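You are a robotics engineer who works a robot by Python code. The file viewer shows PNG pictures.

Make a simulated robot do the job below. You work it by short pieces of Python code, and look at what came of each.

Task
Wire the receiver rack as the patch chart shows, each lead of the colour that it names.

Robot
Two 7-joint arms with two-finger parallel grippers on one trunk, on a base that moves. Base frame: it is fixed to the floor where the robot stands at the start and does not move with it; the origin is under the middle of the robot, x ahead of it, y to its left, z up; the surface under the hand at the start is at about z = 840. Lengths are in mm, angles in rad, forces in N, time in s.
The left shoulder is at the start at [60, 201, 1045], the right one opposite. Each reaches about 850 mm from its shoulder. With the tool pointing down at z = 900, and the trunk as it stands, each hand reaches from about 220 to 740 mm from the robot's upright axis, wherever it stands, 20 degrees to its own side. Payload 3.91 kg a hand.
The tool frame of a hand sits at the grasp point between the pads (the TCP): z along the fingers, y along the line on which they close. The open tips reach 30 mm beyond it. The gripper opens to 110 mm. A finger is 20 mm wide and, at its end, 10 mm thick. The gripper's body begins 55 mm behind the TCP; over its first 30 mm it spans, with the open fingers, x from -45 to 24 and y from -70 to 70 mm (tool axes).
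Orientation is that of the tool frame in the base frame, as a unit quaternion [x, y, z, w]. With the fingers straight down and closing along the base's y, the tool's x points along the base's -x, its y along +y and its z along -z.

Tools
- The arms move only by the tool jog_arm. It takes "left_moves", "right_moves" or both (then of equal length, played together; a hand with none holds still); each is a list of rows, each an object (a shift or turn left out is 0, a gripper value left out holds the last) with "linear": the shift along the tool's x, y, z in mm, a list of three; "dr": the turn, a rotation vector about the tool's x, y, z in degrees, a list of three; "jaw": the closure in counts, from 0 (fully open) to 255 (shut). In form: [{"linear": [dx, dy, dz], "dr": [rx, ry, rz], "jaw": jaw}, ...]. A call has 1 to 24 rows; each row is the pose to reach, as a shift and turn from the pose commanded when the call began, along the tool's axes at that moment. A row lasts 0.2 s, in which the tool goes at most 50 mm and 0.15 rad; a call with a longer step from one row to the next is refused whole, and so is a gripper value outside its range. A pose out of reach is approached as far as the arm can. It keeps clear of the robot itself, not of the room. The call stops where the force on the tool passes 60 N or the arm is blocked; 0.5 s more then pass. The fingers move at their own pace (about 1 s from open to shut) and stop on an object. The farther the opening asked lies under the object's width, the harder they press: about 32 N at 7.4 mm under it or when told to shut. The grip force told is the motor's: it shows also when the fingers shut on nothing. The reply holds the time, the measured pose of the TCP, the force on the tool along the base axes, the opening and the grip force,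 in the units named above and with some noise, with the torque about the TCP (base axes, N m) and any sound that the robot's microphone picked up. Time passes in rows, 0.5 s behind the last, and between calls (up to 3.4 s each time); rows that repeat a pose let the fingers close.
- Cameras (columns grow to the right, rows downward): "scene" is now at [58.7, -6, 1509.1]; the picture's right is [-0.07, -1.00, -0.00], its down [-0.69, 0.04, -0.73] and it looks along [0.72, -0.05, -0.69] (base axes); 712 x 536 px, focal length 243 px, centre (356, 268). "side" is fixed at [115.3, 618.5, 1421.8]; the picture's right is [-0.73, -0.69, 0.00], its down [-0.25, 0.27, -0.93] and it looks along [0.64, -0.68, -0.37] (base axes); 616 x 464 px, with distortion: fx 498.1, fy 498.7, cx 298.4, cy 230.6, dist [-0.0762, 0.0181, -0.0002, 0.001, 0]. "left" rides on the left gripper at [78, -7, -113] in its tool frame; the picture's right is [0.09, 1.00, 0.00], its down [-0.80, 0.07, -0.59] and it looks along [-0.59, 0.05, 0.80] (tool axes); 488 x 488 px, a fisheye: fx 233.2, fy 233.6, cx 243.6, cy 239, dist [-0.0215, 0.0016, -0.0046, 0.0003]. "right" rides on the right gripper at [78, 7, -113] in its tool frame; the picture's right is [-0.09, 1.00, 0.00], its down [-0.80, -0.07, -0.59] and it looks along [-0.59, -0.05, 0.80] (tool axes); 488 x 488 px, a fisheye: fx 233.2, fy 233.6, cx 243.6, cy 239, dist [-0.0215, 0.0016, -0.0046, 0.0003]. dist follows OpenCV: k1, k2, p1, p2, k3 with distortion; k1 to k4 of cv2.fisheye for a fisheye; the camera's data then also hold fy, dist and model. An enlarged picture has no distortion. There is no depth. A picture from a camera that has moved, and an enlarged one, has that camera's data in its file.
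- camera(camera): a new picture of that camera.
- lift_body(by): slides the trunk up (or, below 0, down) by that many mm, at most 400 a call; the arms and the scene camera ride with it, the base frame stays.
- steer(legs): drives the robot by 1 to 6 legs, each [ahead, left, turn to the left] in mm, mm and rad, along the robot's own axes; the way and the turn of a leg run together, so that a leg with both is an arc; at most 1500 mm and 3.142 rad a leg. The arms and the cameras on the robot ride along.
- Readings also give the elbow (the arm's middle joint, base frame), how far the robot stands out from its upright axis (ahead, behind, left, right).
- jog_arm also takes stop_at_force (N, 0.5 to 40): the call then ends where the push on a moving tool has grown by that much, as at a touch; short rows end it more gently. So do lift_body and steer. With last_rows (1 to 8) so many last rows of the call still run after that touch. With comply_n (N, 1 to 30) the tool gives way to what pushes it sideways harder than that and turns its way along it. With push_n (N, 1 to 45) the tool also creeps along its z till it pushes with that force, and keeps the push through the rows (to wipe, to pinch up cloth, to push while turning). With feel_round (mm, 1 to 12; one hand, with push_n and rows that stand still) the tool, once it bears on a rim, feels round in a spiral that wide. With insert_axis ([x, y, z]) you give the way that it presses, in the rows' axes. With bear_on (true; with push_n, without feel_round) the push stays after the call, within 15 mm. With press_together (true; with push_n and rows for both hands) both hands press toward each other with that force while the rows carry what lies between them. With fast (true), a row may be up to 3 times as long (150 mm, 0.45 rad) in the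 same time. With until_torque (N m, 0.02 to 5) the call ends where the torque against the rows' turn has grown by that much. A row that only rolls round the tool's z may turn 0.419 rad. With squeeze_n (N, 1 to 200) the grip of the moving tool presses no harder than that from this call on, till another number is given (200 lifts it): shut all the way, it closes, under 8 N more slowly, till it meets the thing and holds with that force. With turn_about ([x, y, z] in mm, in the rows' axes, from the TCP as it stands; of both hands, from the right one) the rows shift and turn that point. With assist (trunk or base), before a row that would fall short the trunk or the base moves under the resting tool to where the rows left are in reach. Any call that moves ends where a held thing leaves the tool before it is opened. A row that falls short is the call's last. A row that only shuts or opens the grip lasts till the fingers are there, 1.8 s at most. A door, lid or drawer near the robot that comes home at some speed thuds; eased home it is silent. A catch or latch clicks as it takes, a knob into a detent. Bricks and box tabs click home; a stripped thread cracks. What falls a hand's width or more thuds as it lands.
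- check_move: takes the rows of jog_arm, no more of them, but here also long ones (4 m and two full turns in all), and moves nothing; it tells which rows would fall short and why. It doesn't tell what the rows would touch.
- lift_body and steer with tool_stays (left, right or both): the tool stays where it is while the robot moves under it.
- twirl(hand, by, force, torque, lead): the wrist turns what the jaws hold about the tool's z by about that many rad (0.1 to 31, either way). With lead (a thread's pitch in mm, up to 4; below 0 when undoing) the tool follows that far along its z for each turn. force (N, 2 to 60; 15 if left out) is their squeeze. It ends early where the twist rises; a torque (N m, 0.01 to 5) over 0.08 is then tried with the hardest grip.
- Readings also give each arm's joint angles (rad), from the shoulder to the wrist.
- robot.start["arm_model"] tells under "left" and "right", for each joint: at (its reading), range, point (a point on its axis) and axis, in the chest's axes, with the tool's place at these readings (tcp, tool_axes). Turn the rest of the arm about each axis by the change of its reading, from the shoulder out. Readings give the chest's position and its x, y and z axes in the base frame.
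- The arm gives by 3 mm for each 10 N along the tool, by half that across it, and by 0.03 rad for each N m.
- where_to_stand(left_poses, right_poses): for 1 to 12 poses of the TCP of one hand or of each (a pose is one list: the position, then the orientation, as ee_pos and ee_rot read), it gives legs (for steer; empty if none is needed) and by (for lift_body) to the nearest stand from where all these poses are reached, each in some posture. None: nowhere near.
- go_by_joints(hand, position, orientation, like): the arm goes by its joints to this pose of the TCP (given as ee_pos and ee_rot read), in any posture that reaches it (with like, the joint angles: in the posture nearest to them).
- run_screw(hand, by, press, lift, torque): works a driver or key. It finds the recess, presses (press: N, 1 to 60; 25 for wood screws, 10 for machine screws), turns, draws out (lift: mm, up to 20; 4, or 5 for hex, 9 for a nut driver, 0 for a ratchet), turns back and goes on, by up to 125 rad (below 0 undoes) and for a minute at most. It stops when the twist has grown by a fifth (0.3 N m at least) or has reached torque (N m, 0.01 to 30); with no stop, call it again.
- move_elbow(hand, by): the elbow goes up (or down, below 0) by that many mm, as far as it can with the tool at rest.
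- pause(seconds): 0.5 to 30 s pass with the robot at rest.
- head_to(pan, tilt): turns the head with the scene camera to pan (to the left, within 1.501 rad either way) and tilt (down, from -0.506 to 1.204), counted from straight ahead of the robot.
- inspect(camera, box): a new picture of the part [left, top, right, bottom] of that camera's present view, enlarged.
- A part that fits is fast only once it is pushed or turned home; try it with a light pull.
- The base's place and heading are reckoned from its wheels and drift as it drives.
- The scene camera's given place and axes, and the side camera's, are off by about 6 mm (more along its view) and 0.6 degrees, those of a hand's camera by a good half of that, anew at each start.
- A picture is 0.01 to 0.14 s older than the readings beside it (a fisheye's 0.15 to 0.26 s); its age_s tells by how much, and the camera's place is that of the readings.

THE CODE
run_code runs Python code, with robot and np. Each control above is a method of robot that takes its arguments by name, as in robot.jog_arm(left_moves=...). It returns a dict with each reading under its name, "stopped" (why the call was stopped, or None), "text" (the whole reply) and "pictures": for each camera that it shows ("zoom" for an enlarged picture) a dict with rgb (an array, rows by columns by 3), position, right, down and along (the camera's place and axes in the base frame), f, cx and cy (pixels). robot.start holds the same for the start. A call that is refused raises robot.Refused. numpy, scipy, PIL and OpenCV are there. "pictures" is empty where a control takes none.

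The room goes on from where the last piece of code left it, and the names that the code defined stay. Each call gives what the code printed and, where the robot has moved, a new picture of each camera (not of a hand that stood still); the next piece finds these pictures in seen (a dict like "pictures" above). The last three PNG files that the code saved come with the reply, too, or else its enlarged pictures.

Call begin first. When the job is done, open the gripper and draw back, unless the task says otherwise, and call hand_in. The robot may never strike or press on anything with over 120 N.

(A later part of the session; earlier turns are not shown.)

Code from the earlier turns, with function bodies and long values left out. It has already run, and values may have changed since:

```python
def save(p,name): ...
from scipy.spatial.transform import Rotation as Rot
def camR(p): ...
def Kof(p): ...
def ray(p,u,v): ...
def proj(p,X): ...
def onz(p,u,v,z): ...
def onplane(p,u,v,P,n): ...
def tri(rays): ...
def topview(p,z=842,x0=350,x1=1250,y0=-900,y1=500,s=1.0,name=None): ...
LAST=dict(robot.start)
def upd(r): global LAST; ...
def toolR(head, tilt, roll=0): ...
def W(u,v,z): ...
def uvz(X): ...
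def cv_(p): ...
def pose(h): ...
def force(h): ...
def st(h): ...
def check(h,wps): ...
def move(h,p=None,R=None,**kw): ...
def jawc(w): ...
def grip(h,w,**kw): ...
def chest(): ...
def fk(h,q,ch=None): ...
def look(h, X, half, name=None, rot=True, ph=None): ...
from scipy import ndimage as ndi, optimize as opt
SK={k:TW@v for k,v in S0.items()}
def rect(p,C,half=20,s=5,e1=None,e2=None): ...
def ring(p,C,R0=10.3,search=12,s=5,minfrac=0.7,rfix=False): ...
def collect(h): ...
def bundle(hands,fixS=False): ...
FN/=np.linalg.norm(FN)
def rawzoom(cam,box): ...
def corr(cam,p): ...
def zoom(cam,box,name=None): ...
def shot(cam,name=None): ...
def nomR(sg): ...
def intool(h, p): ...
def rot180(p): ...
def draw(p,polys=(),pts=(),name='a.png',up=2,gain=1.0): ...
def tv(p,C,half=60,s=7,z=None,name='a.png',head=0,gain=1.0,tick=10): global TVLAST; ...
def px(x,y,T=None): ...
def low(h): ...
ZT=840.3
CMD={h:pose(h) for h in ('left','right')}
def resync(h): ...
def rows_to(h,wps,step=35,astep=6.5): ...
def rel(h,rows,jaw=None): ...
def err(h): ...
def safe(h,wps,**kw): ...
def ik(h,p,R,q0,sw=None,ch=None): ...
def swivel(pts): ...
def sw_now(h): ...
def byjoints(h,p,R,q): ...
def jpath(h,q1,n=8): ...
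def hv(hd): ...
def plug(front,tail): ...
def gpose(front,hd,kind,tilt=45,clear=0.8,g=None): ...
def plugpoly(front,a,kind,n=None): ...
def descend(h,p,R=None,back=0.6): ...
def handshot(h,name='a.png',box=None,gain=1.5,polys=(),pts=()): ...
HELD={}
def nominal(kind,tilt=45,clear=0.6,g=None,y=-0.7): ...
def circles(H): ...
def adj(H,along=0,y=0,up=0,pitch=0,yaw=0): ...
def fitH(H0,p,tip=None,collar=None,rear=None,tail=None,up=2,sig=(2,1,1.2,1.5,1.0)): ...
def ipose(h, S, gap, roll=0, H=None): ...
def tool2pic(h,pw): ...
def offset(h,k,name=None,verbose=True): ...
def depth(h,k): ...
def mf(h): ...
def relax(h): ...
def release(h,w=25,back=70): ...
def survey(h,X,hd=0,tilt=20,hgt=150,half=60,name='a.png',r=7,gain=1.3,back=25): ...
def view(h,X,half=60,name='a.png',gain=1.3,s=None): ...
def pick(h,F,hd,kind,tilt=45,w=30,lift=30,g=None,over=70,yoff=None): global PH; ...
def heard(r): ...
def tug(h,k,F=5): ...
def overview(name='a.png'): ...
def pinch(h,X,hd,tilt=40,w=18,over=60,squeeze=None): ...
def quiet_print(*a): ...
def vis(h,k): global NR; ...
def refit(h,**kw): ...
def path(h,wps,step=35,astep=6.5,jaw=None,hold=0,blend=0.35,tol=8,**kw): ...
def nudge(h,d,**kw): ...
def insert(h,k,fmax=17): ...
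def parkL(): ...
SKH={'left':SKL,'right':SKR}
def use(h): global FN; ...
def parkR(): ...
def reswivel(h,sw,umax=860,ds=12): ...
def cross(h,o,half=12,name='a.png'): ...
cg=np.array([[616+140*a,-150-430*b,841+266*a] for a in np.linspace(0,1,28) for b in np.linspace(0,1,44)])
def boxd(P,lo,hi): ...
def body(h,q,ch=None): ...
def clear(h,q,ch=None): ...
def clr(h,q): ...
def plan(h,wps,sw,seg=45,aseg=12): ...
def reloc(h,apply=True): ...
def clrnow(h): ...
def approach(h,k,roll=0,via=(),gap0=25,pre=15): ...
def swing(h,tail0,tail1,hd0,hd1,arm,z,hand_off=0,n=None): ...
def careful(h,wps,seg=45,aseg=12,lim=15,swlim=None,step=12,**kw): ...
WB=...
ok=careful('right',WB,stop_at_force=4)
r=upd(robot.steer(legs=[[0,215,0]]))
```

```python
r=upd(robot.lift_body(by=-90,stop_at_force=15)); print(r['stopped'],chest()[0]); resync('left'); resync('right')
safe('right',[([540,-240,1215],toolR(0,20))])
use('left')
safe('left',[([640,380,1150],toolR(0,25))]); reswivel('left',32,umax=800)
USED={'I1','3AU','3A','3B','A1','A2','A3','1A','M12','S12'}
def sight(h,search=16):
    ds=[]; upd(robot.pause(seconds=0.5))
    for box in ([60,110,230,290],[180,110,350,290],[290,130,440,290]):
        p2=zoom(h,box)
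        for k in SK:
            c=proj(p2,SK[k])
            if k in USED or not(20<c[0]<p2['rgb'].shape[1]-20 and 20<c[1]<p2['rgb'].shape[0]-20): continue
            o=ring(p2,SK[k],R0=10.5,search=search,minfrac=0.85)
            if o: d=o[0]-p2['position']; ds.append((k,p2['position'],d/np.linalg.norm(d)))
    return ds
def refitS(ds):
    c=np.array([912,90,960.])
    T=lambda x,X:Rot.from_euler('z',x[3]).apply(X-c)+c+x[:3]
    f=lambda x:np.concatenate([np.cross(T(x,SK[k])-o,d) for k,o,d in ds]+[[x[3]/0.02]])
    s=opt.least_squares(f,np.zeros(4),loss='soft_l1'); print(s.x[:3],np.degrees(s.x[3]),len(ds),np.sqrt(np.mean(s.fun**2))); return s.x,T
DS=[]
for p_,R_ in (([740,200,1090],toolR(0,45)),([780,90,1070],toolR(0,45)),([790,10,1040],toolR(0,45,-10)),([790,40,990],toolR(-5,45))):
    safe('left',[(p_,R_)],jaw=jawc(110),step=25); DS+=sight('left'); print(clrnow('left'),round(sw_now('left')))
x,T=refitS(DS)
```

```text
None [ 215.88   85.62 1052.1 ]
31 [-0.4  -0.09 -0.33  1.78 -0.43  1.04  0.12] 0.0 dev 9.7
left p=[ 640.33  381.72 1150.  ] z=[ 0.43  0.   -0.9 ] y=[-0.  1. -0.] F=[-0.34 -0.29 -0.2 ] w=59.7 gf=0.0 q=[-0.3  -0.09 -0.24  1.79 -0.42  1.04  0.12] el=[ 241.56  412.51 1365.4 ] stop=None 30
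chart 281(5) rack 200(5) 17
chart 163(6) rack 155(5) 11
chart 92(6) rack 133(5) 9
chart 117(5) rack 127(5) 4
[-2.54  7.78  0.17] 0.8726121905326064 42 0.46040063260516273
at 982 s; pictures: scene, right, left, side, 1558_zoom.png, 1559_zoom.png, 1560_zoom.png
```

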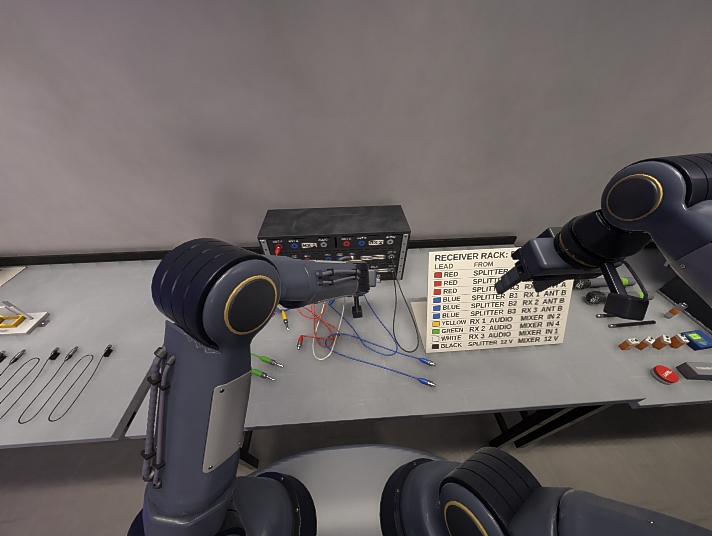

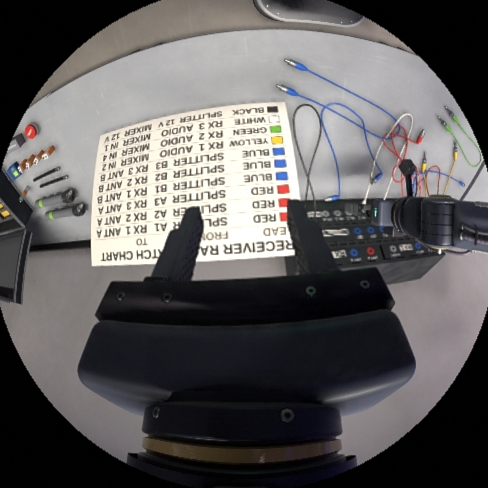

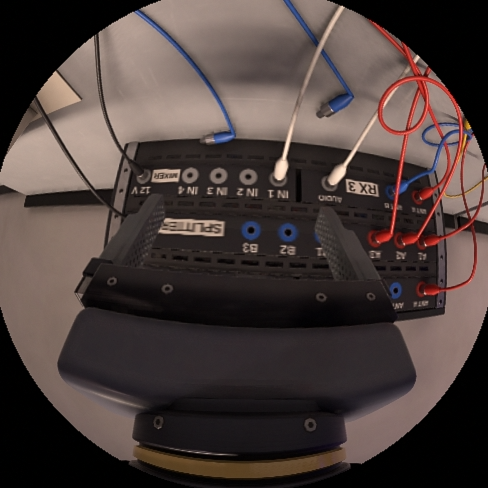

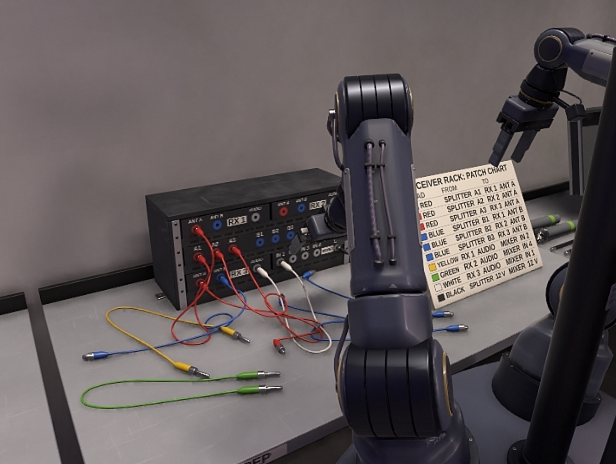

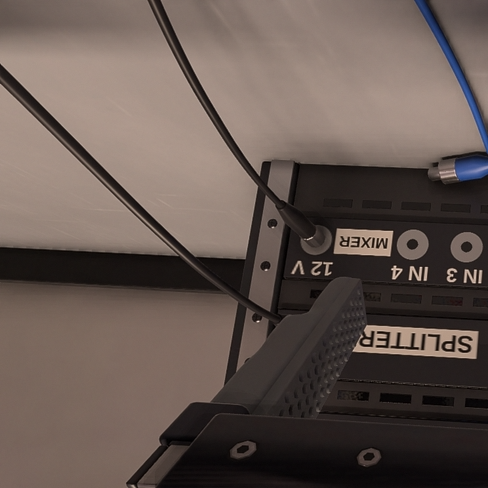

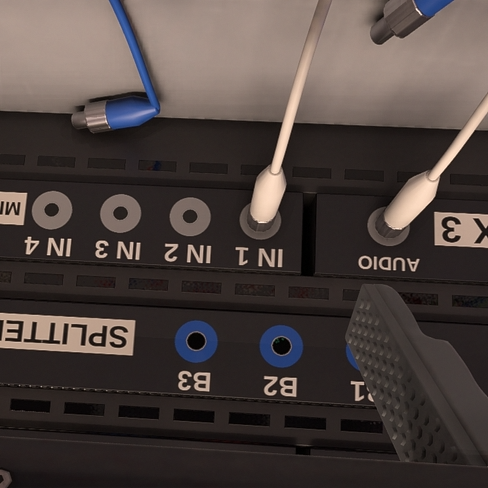

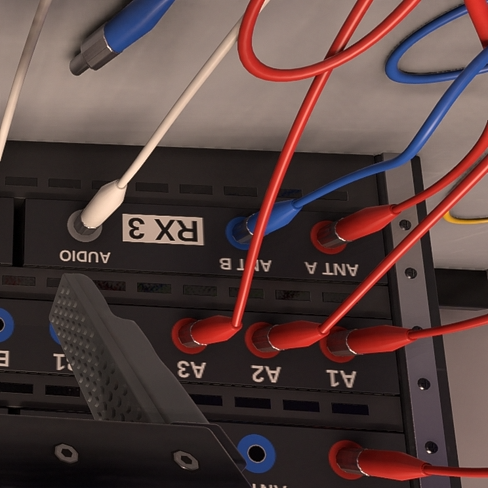

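```python
import inspect as _i
print(x, T)
for h in SKH:
    for k in SKH[h]: SKH[h][k]=T(x,SKH[h][k])
cg=T(x,cg)
FSL={'left':-0.0127+x[3],'right':-0.0098+x[3]}
def use(h):
    SK.clear(); SK.update({k:v.copy() for k,v in SKH[h].items()})
    global FN; FN=np.array([1,FSL[h],0]); FN/=np.linalg.norm(FN)
def clr(h,q):
    S=body(h,q); P_=S[:,:3]
    return (np.linalg.norm(P_[:,None]-cg[None],axis=2).min(1)-S[:,3]).min(),(boxd(P_,[907,-147,840],[1100,345,1078])-S[:,3]).min()
use('left'); print(FN); print({k:SK[k].round(1) for k in SK})
r=safe('left',[(np.array([740,100,1020.]),toolR(0,45))],step=15,astep=3,hold=1)
reswivel('left',30,umax=815,ds=20)
overview()
```

```text
[-2.54  7.78  0.17  0.02] <function refitS.<locals>.<lambda> at 0x7f441d1b4f40>
[1. 0. 0.]
{'1A': array([ 909.1,  283. , 1026.6]), '1B': array([ 909.2,  233.1, 1026.9]), '1AU': array([ 909.4,  138. , 1027.2]), '2A': array([ 909.6,   63.1, 1027.5]), '2B': array([ 909.7,   13.3, 1027.7]), 'A1': array([909.1, 282.8, 961.7]), 'A2': array([909.2, 240.9, 962. ]), 'A3': array([909.3, 198.9, 962.1]), 'B1': array([909.4, 128. , 962.4]), 'B2': array([909.6,  85.9, 962.6]), 'B3': array([909.7,  43.9, 962.7]), '3A': array([909.1, 282.4, 896.6]), '3B': array([909.2, 232.6, 896.9]), '3AU': array([909.4, 137.5, 897.3]), 'I1': array([909.6,  72.8, 897.6]), 'I2': array([909.7,  36.8, 897.7]), 'I3': array([909.8,   0.8, 897.9]), 'I4': array([909.9, -35.2, 898. ]), 'M12': array([ 910. , -100.3,  898.2]), 'S12': array([910. , -92.1, 963.1]), '2AU': array([ 910. ,  -81.9, 1027.9])}
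25 [-0.42  0.6   0.23  1.86 -1.52  0.74  1.66] 0.0 dev 12.1
30 [-0.3   0.62  0.39  1.86 -1.58  0.82  1.67] 0.0 dev 1.8
left p=[ 739.17  100.18 1019.1 ] z=[ 0.71  0.   -0.71] y=[0. 1. 0.] F=[0. 0. 0.] w=109.5 gf=0.1 q=[-0.33  0.61  0.35  1.87 -1.57  0.81  1.67] el=[ 455.52  326.85 1331.6 ] stop=None 29
at 986 s; pictures: scene, left, side, a.png
```

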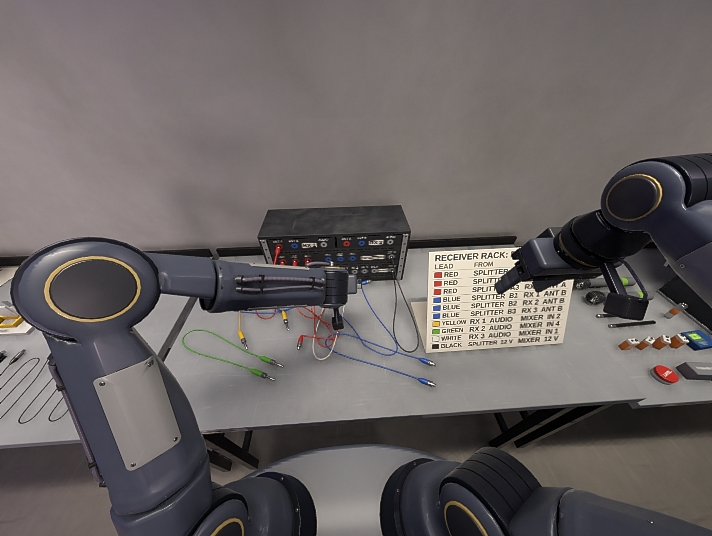

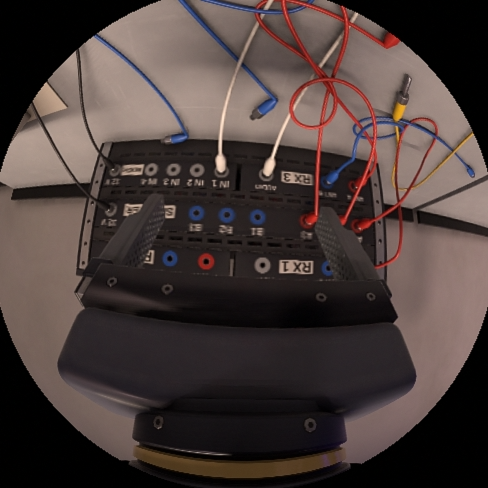

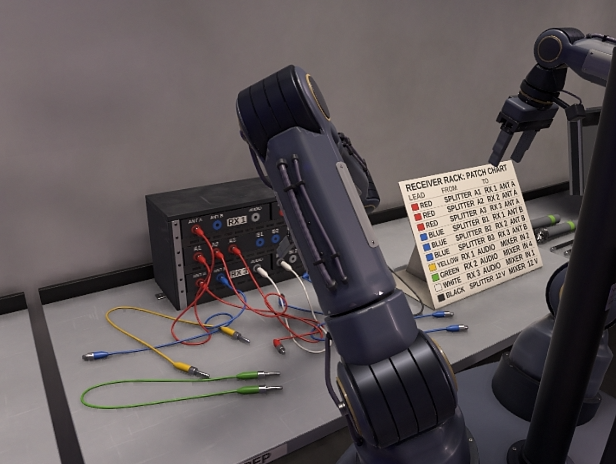

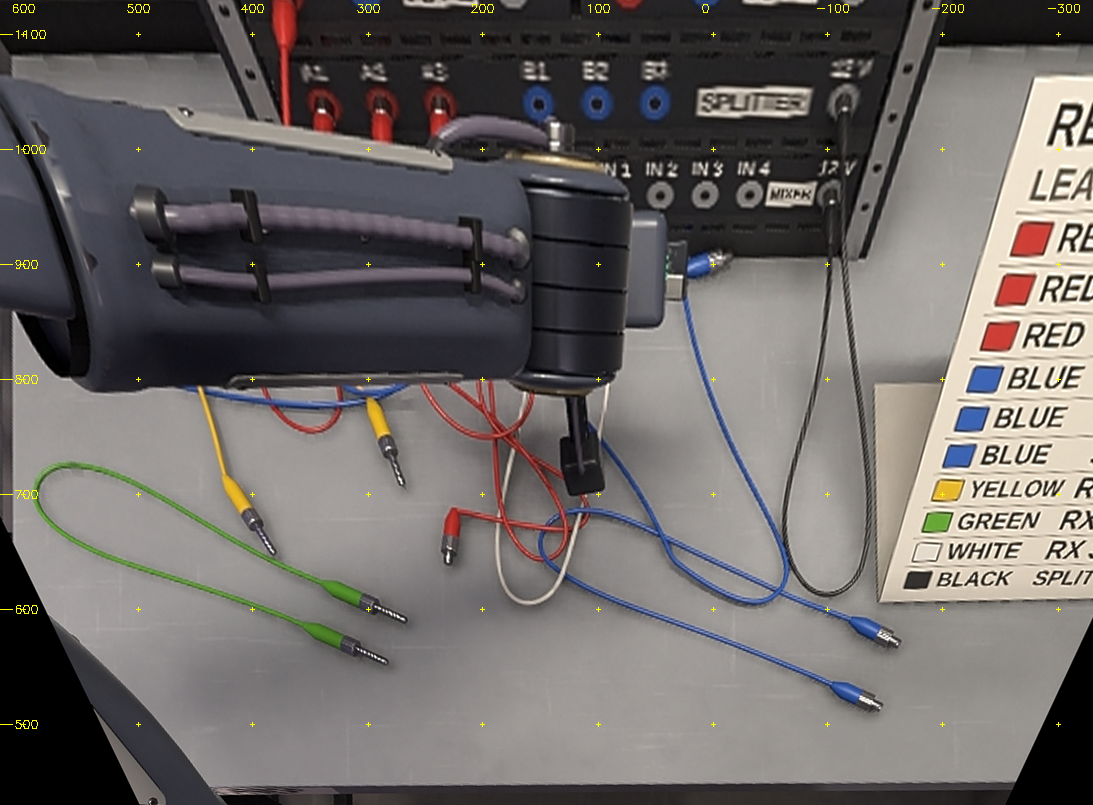

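```python
r=safe('left',[(np.array([680,60,1010.]),toolR(20,35)),(np.array([610,5,960.]),toolR(55,25))],step=20,astep=5,hold=2,jaw=jawc(40))
print(st('left'),sw_now('left'),clrnow('left'))
view('left',np.array([620,0,842.]),80)
```

```text
left p=[611.07   4.45 958.3 ] z=[ 0.24  0.35 -0.91] y=[-0.82  0.57 -0.  ] F=[ 0.22 -0.05 -0.4 ] w=40.5 gf=0.0 q=[-0.65  0.95  0.39  1.55 -0.94  1.38  2.4 ] el=[ 494.4   201.44 1294.  ] stop=None 30.60468710071792 chart 89(6) rack 235(5)
at 990 s; pictures: scene, left, side, a.png
```

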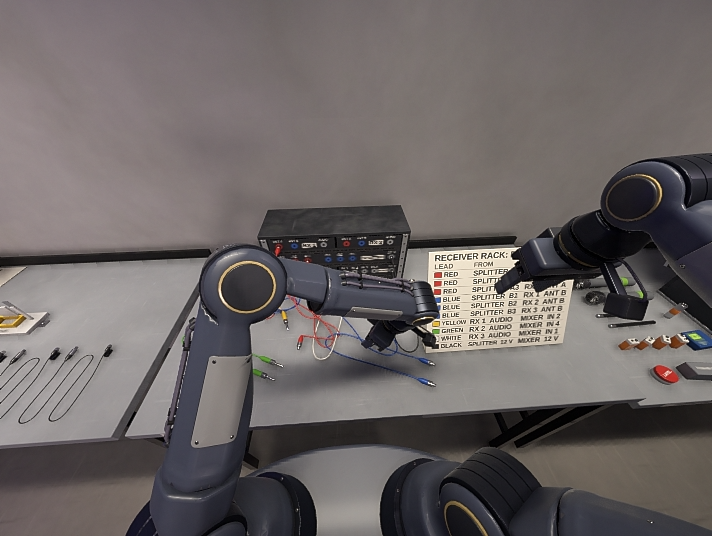

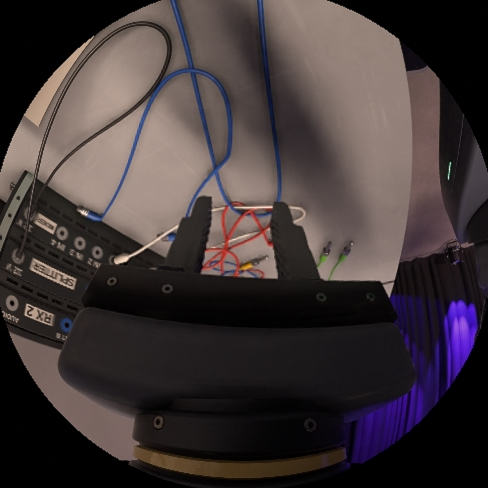

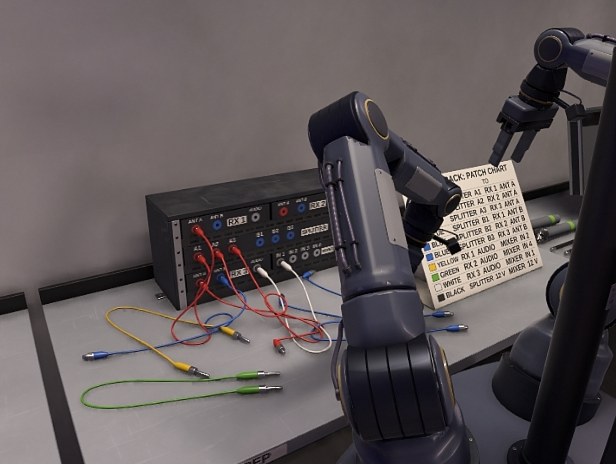

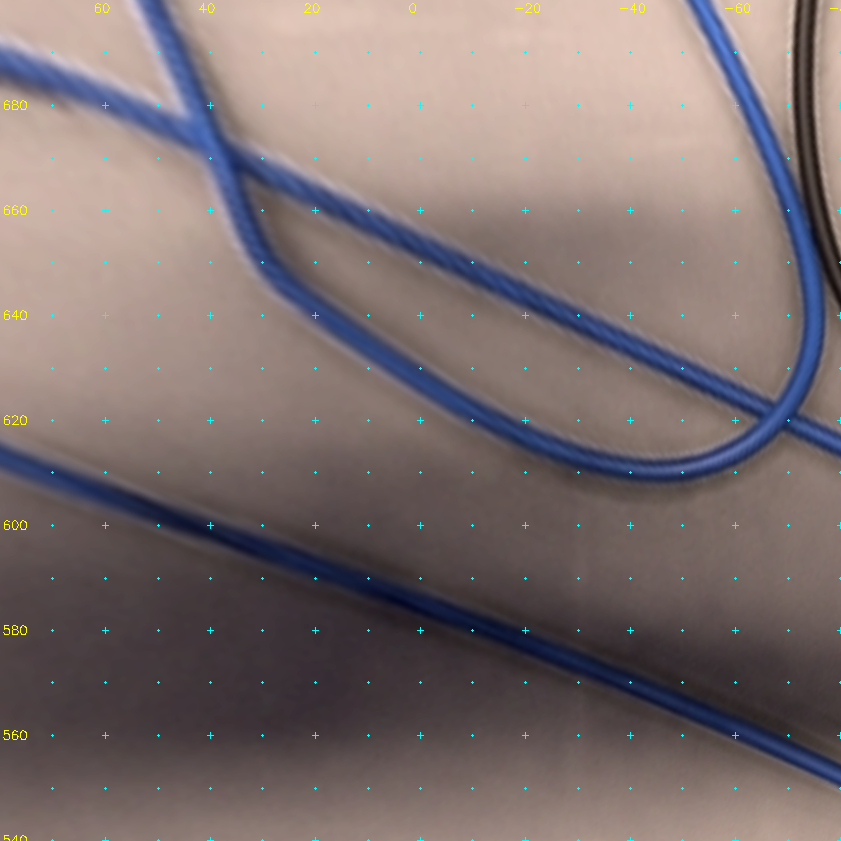

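```python
ok=pinch('left',[626,-3],57,tilt=25,w=15,over=50)
if ok and 2<LAST['left_grip_width']<6:
    nudge('left',[0,0,15],step=5)
    p,R=CMD['left']
    r=safe('left',[(p+[-60,-25,5],toolR(60,20)),(p+[-125,-55,0],toolR(60,15))],step=10,astep=3,stop_at_force=5,hold=1)
print(st('left'),sw_now('left'),clrnow('left'))
overview()
```

```text
STOPPED stopped in row 10 (left hand): the force on the tool changed by as much as 
touch 839.7
width 3.1
left p=[497.78 -63.15 888.2 ] z=[ 0.13  0.22 -0.97] y=[-0.86  0.5   0.  ] F=[ 0.07 -0.7   1.  ] w=3.1 gf=31.9 q=[-0.79  1.09  0.44  1.65 -0.83  1.17  2.74] el=[ 483.93  143.15 1272.4 ] stop=None 31.579717007418584 chart 111(6) rack 339(5)
at 1002 s; pictures: scene, left, side, a.png
```

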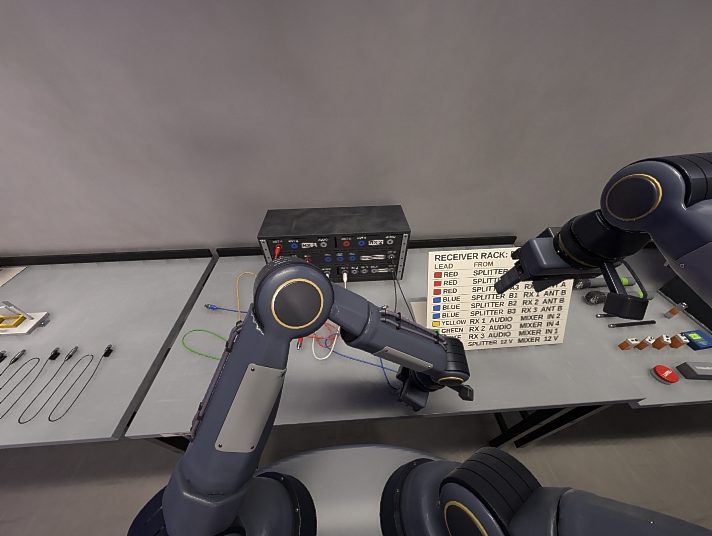

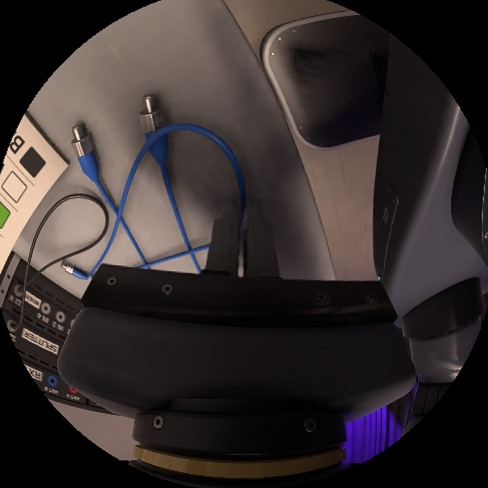

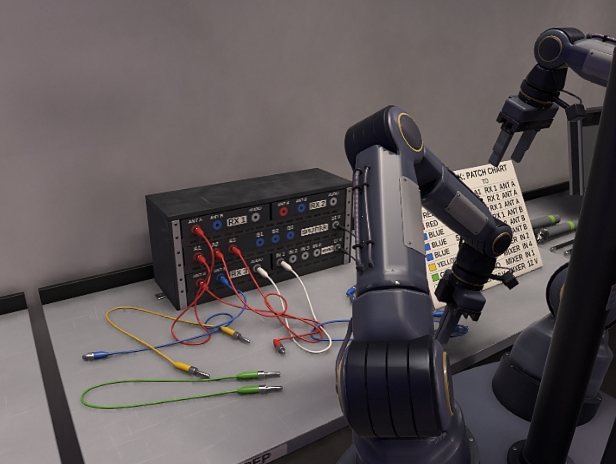

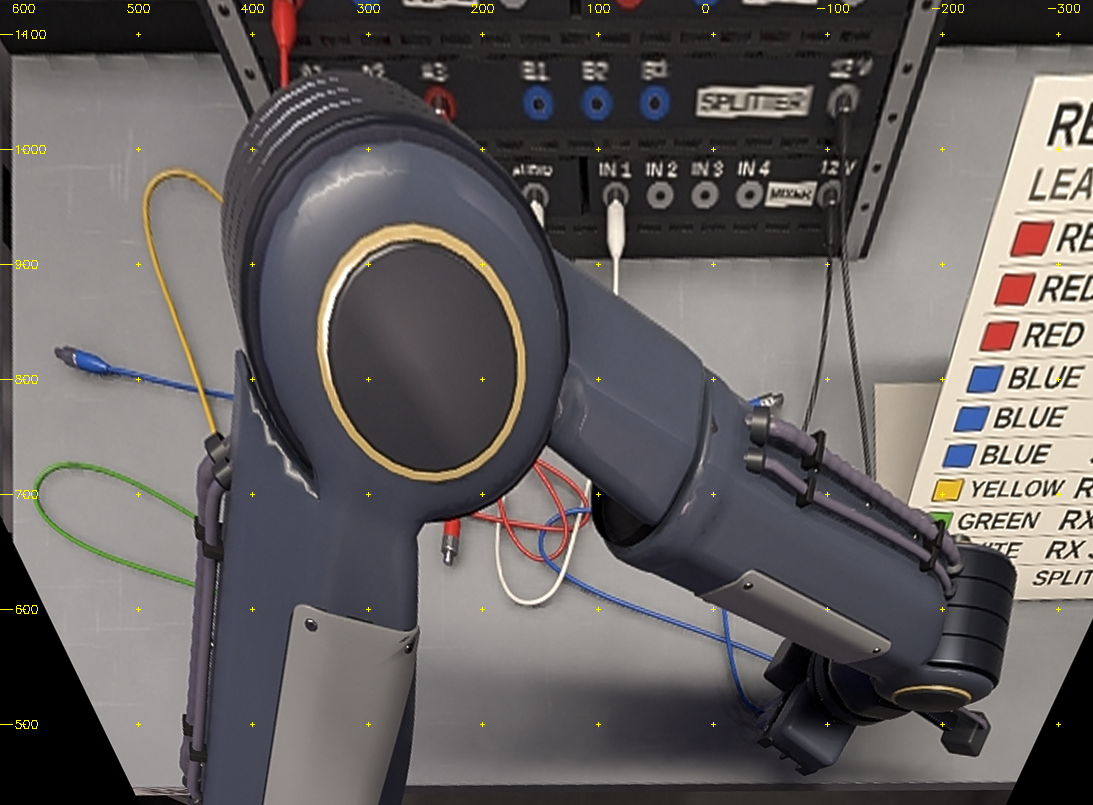

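```python
p,R=CMD['left']
print(low('left'))
move('left',p+[0,10,-(low('left')-ZT-6)],R,step=4,stop_at_force=4)
grip('left',18)
nudge('left',[0,0,50],step=10)
r=safe('left',[(np.array([600,0,990.]),toolR(30,20)),(np.array([720,20,975.]),toolR(0,25))],step=20,astep=5,hold=2,jaw=jawc(60))
print(st('left'),sw_now('left'),clrnow('left'))
view('left',np.array([730,10,846.]),110)
```

```text
856.6230430745026
left p=[721.49  21.24 973.6 ] z=[ 0.42 -0.   -0.91] y=[ 0.  1. -0.] F=[ 1.09 -0.65 -0.9 ] w=59.6 gf=0.1 q=[-0.33  0.87  0.53  1.57 -1.19  1.03  1.37] el=[ 518.07  287.34 1284.7 ] stop=None 38.670511278088945 chart 90(5) rack 175(5)
at 1010 s; pictures: scene, left, side, a.png
```

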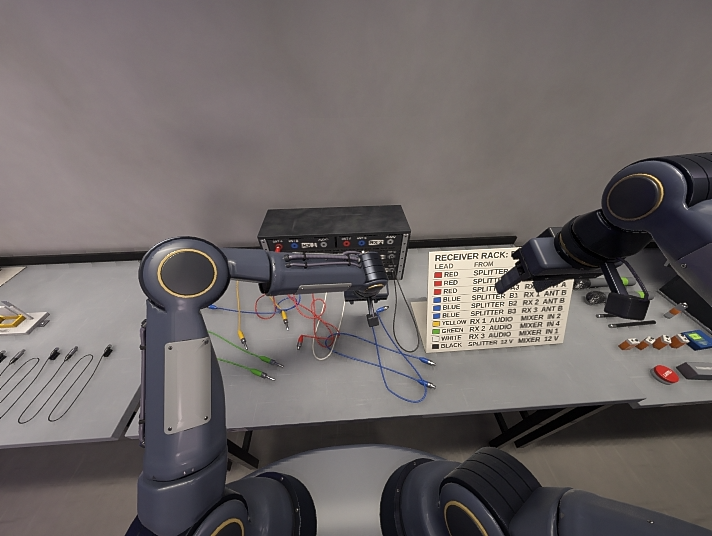

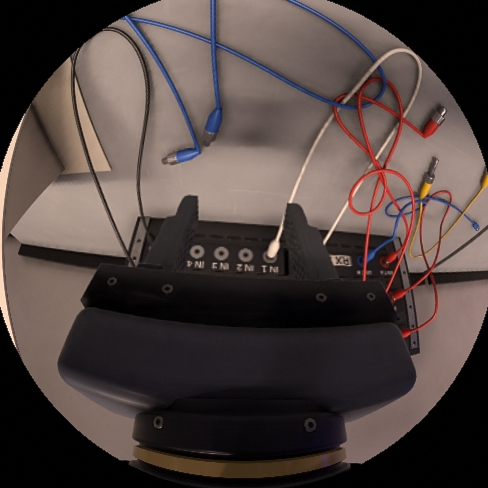

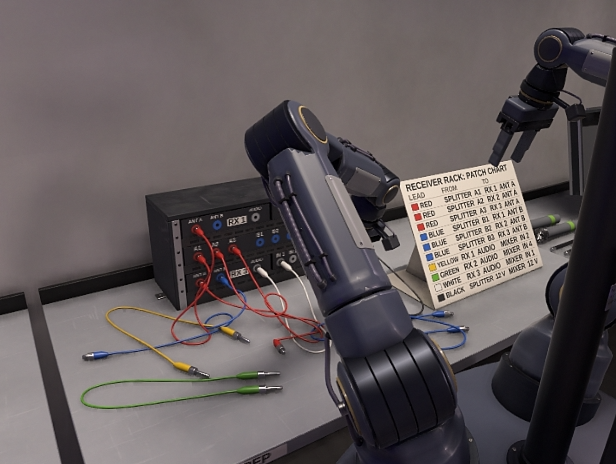

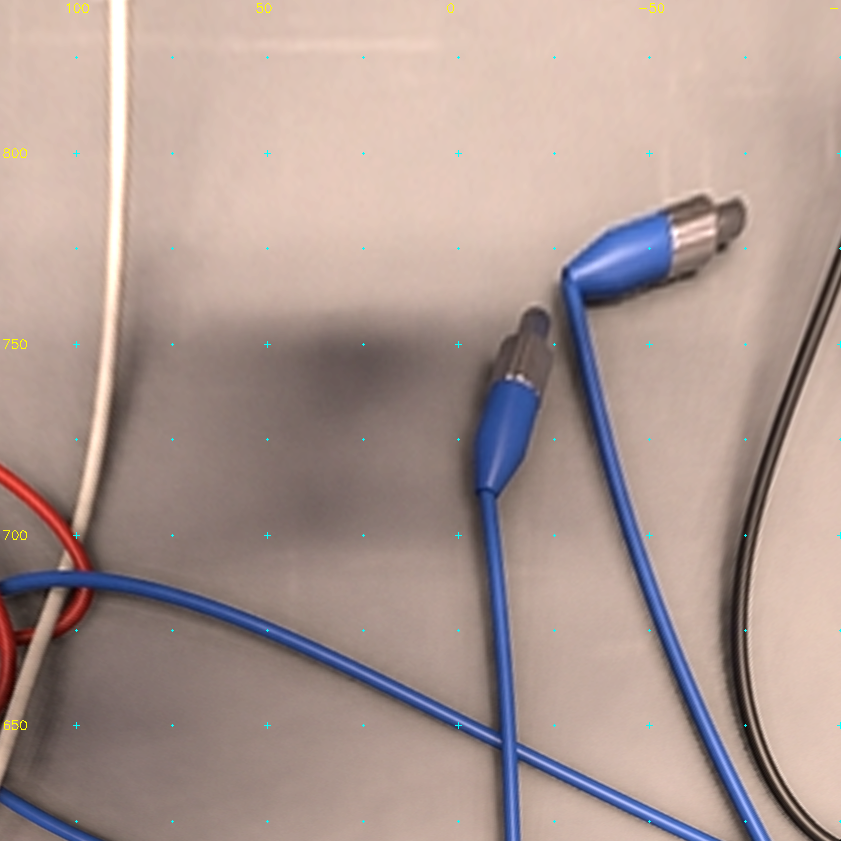

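```python
tail=px(568,275); F=px(713,226); d=F-tail; hd=np.degrees(np.arctan2(d[1],d[0])); print(tail,F,np.linalg.norm(d),hd)
P1=(px(487,492),px(527,340))
r=safe('left',[(np.array([750,-10,960.]),toolR(-45,35))],step=20,astep=5)
print(clrnow('left'))
pick('left',F,hd,'bnc',tilt=45,w=24,over=60)
print(clrnow('left'))
```

```text
[767.98 -28.76 846.  ] [780.81 -66.74 846.  ] 40.0859761952774 -71.32829310517083
chart 88(5) rack 112(5)
STOPPED stopped in row 11 (left hand): the force on the tool changed by as much as 
touch 840.2
width 13.0
left p=[770.75 -33.55 897.8 ] z=[ 0.23 -0.67 -0.71] y=[ 0.95  0.32 -0.  ] F=[ 0.07  0.12 -0.7 ] w=13.0 gf=32.5 q=[ 0.18  1.29  0.94  1.46 -1.17  0.55 -0.22] el=[ 590.74  378.9  1124.4 ] stop=None 70
chart 103(5) rack 76(5)
at 1021 s; pictures: scene, left, side, a.png, b.png
```

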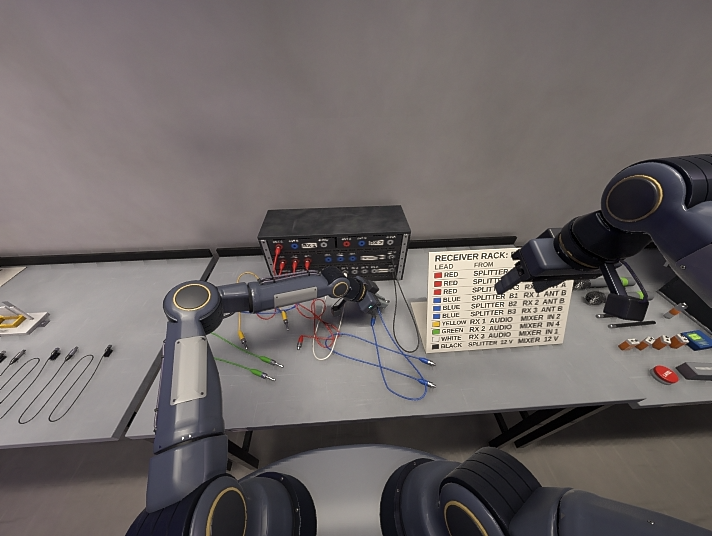

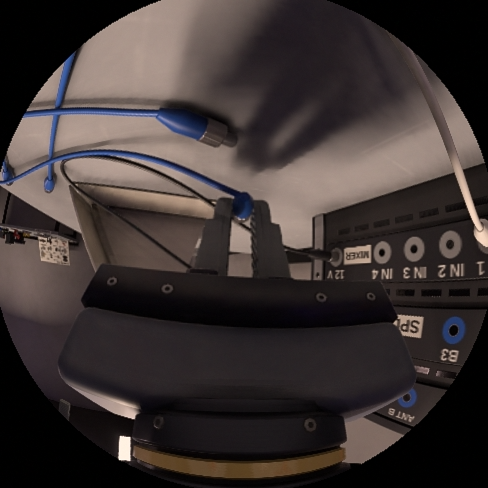

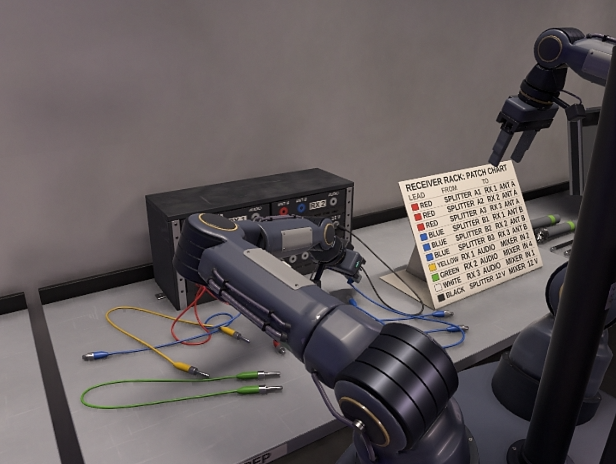

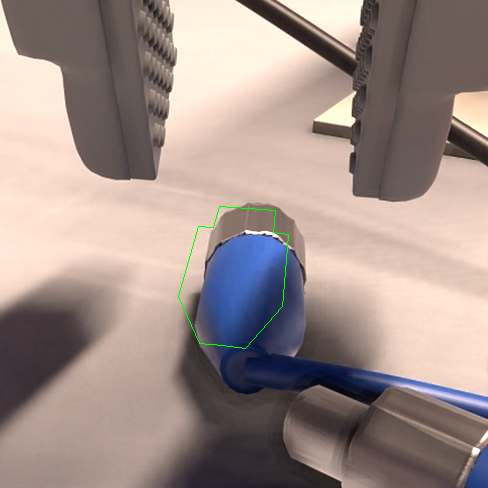

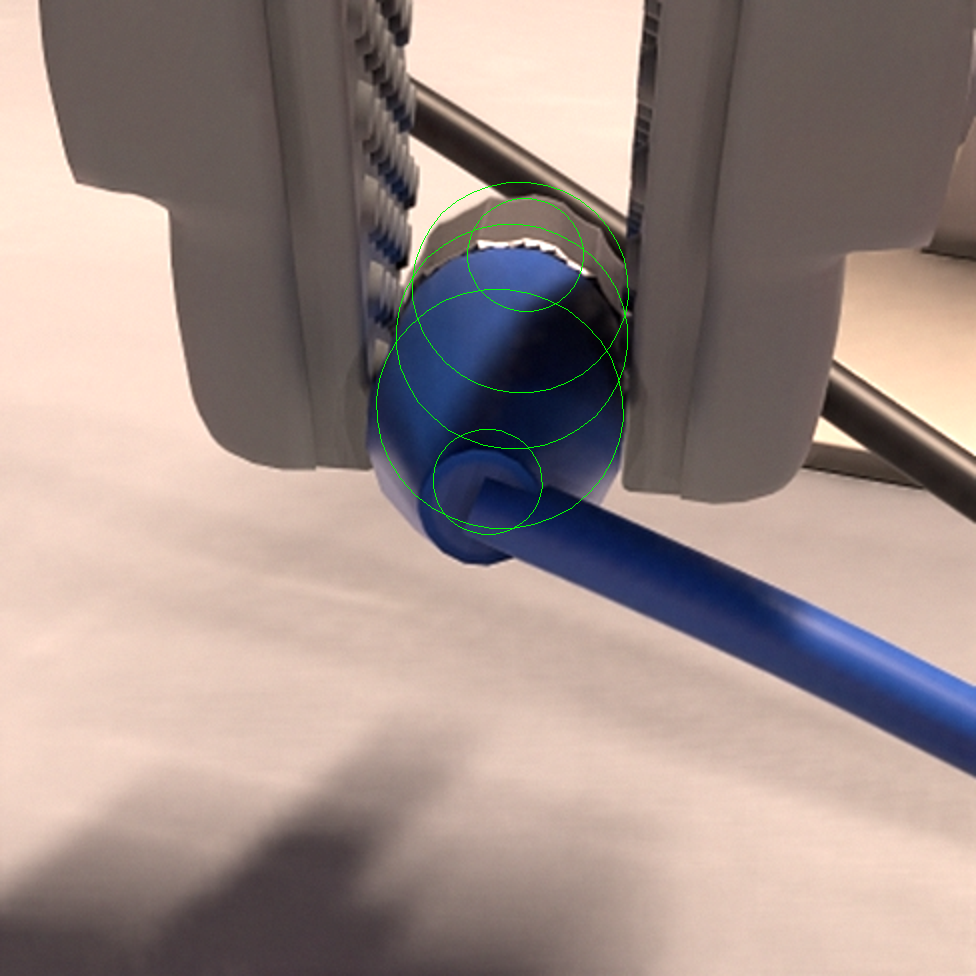

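```python
r=safe('left',[(np.array([765,-10,960.]),toolR(-55,45)),(np.array([765,60,985.]),toolR(-25,45)),(np.array([775,125,985.]),toolR(0,45))],step=12,astep=3,stop_at_force=5,hold=1)
print(st('left'),sw_now('left'),clrnow('left'))
PH=handshot('left','b.png',polys=circles(HELD['left']))
```

```text
left p=[773.39 124.92 984.6 ] z=[ 0.71  0.   -0.71] y=[-0.01  1.   -0.  ] F=[ 1.02  0.05 -0.7 ] w=13.0 gf=31.9 q=[-0.15  0.71  0.43  1.83 -1.74  0.79  1.71] el=[ 490.88  343.73 1307.1 ] stop=None 33.8524781940471 chart 193(6) rack 149(5)
at 1030 s; pictures: scene, left, side, b.png
```

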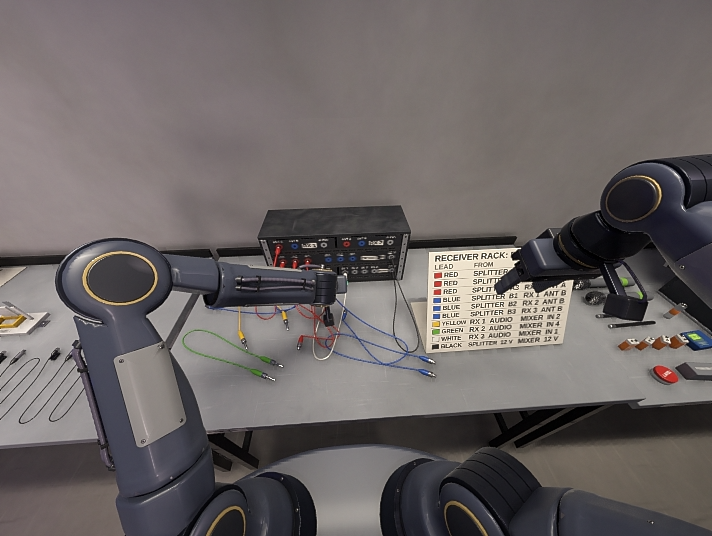

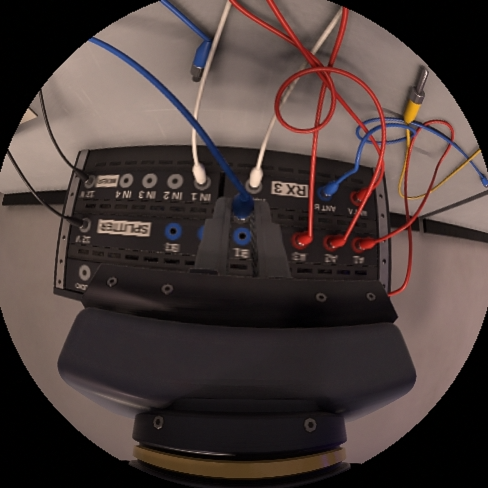

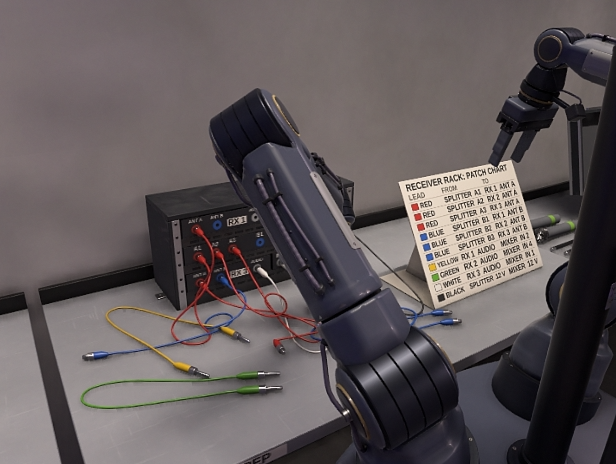

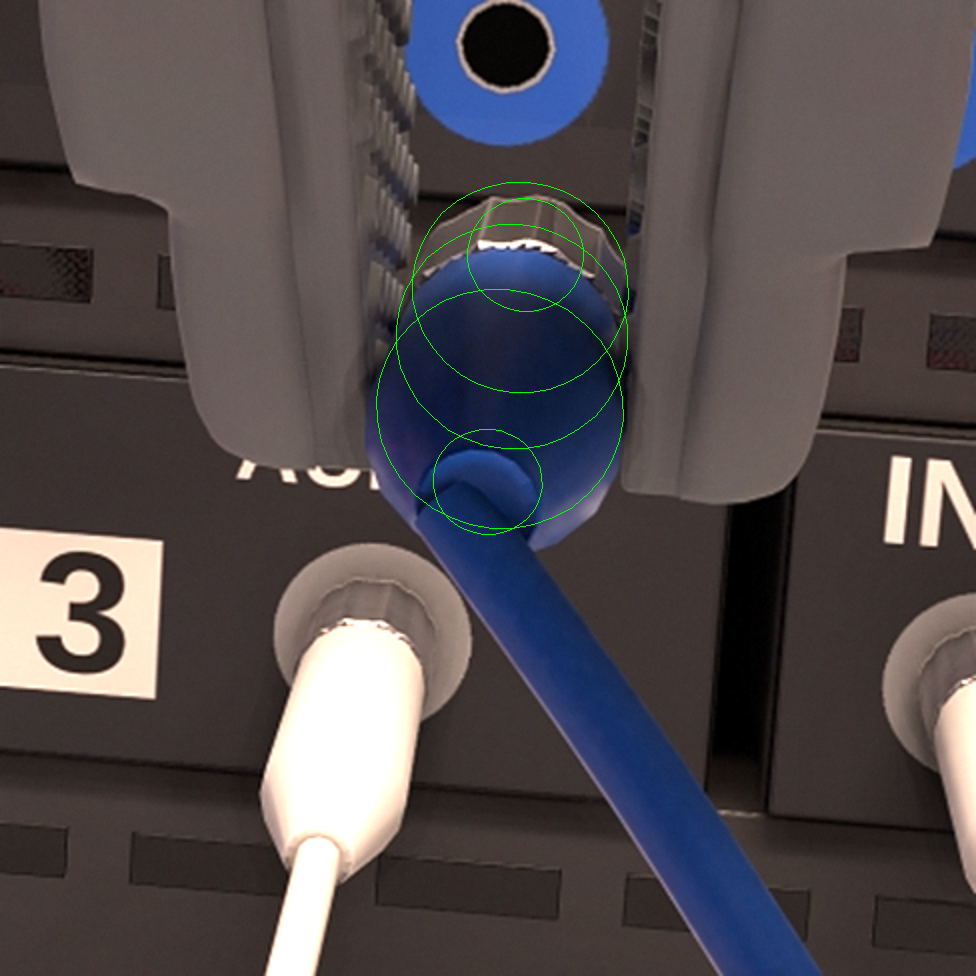

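```python
refit('left',collar=(519,194),rear=(509,241),tail=(477,507))
if approach('left','B1') and insert('left','B1'): tug('left','B1')
```

```text
adj along,y,up,pitch,yaw [-0.27  0.22 -1.03  0.77 -0.62] res [ 0.06  0.21 -0.15 -0.36  0.12  0.02]
B1 gap 25.7 lat [-0.    0.09] frac 0.44 nb 7 [-0.02 -0.  ] axis err deg [-0.12 -0.01]
B1 gap 7.8 lat [-0.53  1.09] frac 0.33 nb 7 [-0.18  1.05] axis err deg [-0.13  0.07]
B1 gap 3.5 lat [ 0.54 -0.28] frac 0.29 nb 7 [ 0.91 -0.34] axis err deg [-0.15  0.11]
B1 gap 3.5 lat [ 0.35 -0.43] frac 0.29 nb 7 [ 0.55 -0.5 ] axis err deg [-0.15  0.11]
B1 gap 3.4 lat [-0.06  0.37] frac 0.29 nb 7 [0.2 0.3] axis err deg [-0.11  0.01]
left p=[860.42 128.54 984.5 ] z=[ 0.7   0.   -0.71] y=[-0.  1.  0.] F=[ 0.19  0.05 -0.2 ] w=13.0 gf=32.0 q=[-0.11  0.87  0.43  1.5  -1.6   0.76  1.39] el=[ 527.56  341.36 1267.8 ] stop=None 37
entry 5.89 [-0.01  0.3  -0.33]
9.16 [-2.85  1.43 -2.77]
10.33 [-5.49  0.89 -2.51]
11.47 [-9.27  1.5   0.22]
12.23 [-11.53   1.9    0.1 ]
14.51 [-9.12  0.94  0.77]
16.35 [-11.95   1.85  -0.26]
16.69 [-15.07   1.11  -0.19]
16.58 [-19.25   1.89  -0.59]
tug 16.57 -> 16.71 [ 5.91 -3.31 -3.15]
at 1056 s; pictures: scene, left, side, a.png
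```

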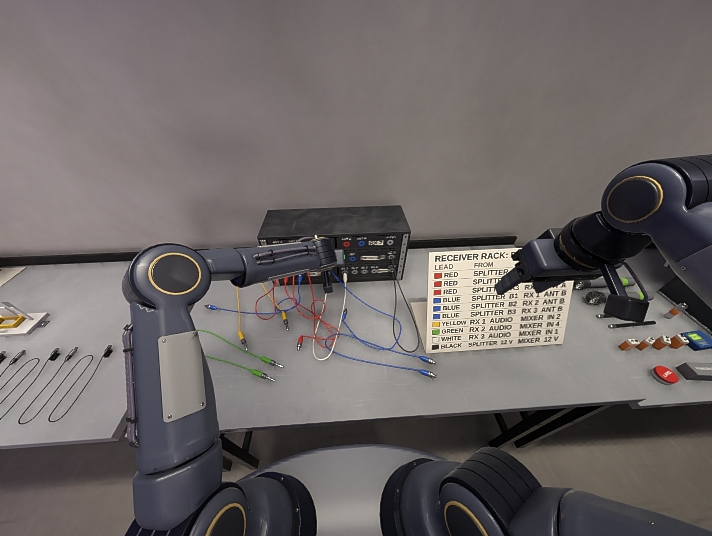

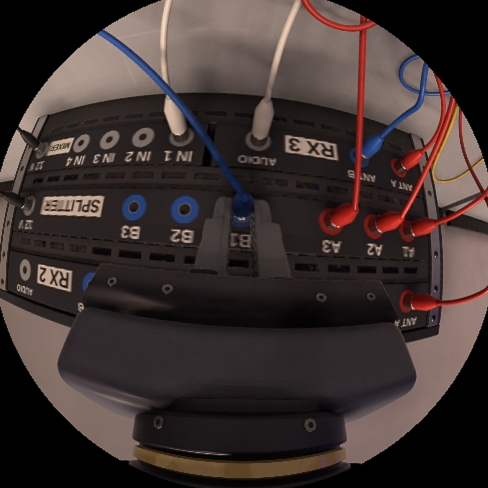

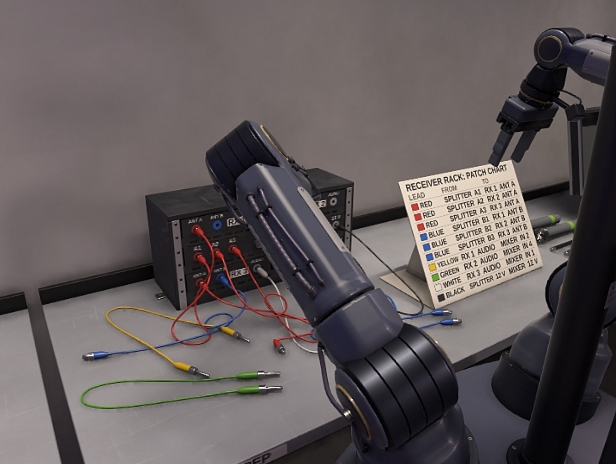

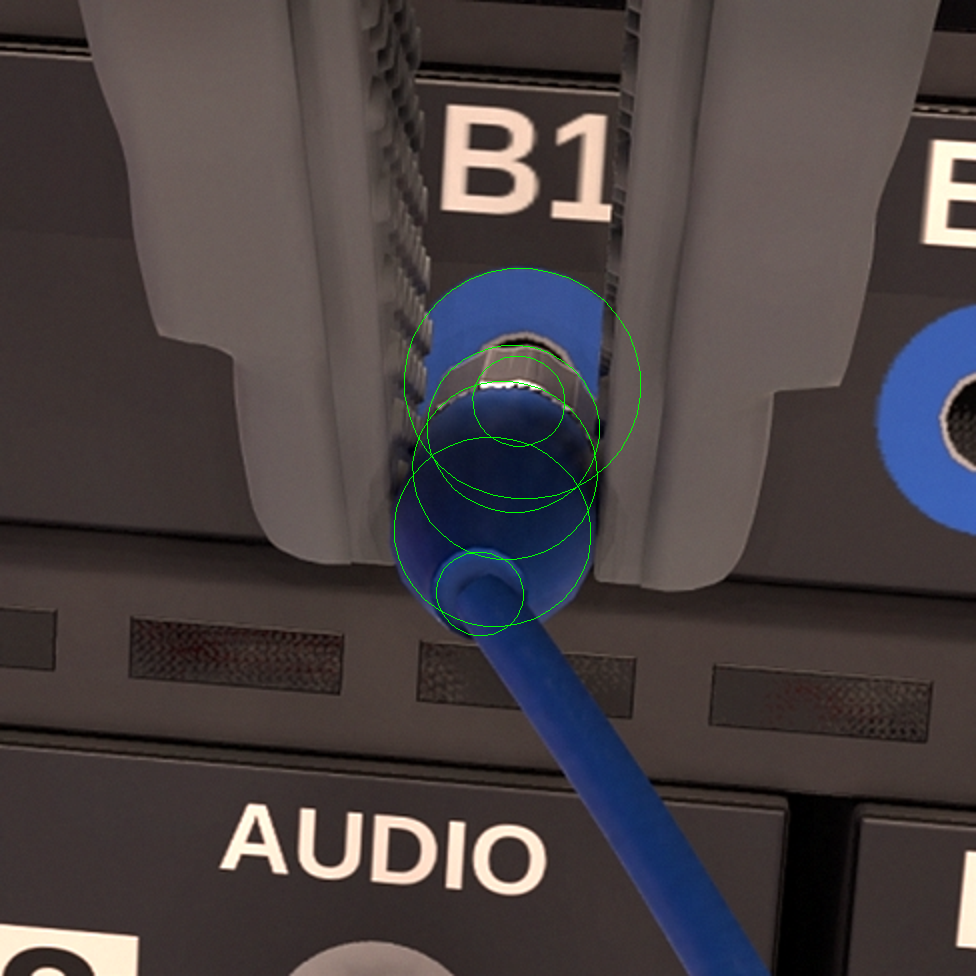

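```python
PH=handshot('left','b.png',polys=circles(HELD['left']))
print(LAST['text'][-600:])
```

```text
-363.3, 1214.9]
right_ee_rot: [0.122, 0.978, -0.02, 0.17]
right_force: [-0.5, 0.2, 0.0]
right_mean force: [0.34, 0.35, 0.16]
right_moment: [0.0, 0.03, -0.02]
right_grip_width: 60.2
right_gripper_force: 0.1
right_joint angles: [-0.386, -0.365, -0.22, 1.731, -0.466, 1.466, 0.094]
right_elbow: [96.0, -297.7, 1331.4]
trunk travel left (down, up): [-497.0, 93.0]
robot x, y, heading: [228.4, 31.3, -0.233]
stands out: [695.0, 287.0, 321.0, 419.0]
chest position: [231.5, 28.6, 1052.5]
chest axes: [[0.972, -0.2348, -0.0023], [0.2349, 0.972, 0.001], [0.002, -0.0015, 1.0]]
head pan, tilt: [-0.065, 0.757]
at 1056 s; pictures: b.png
```

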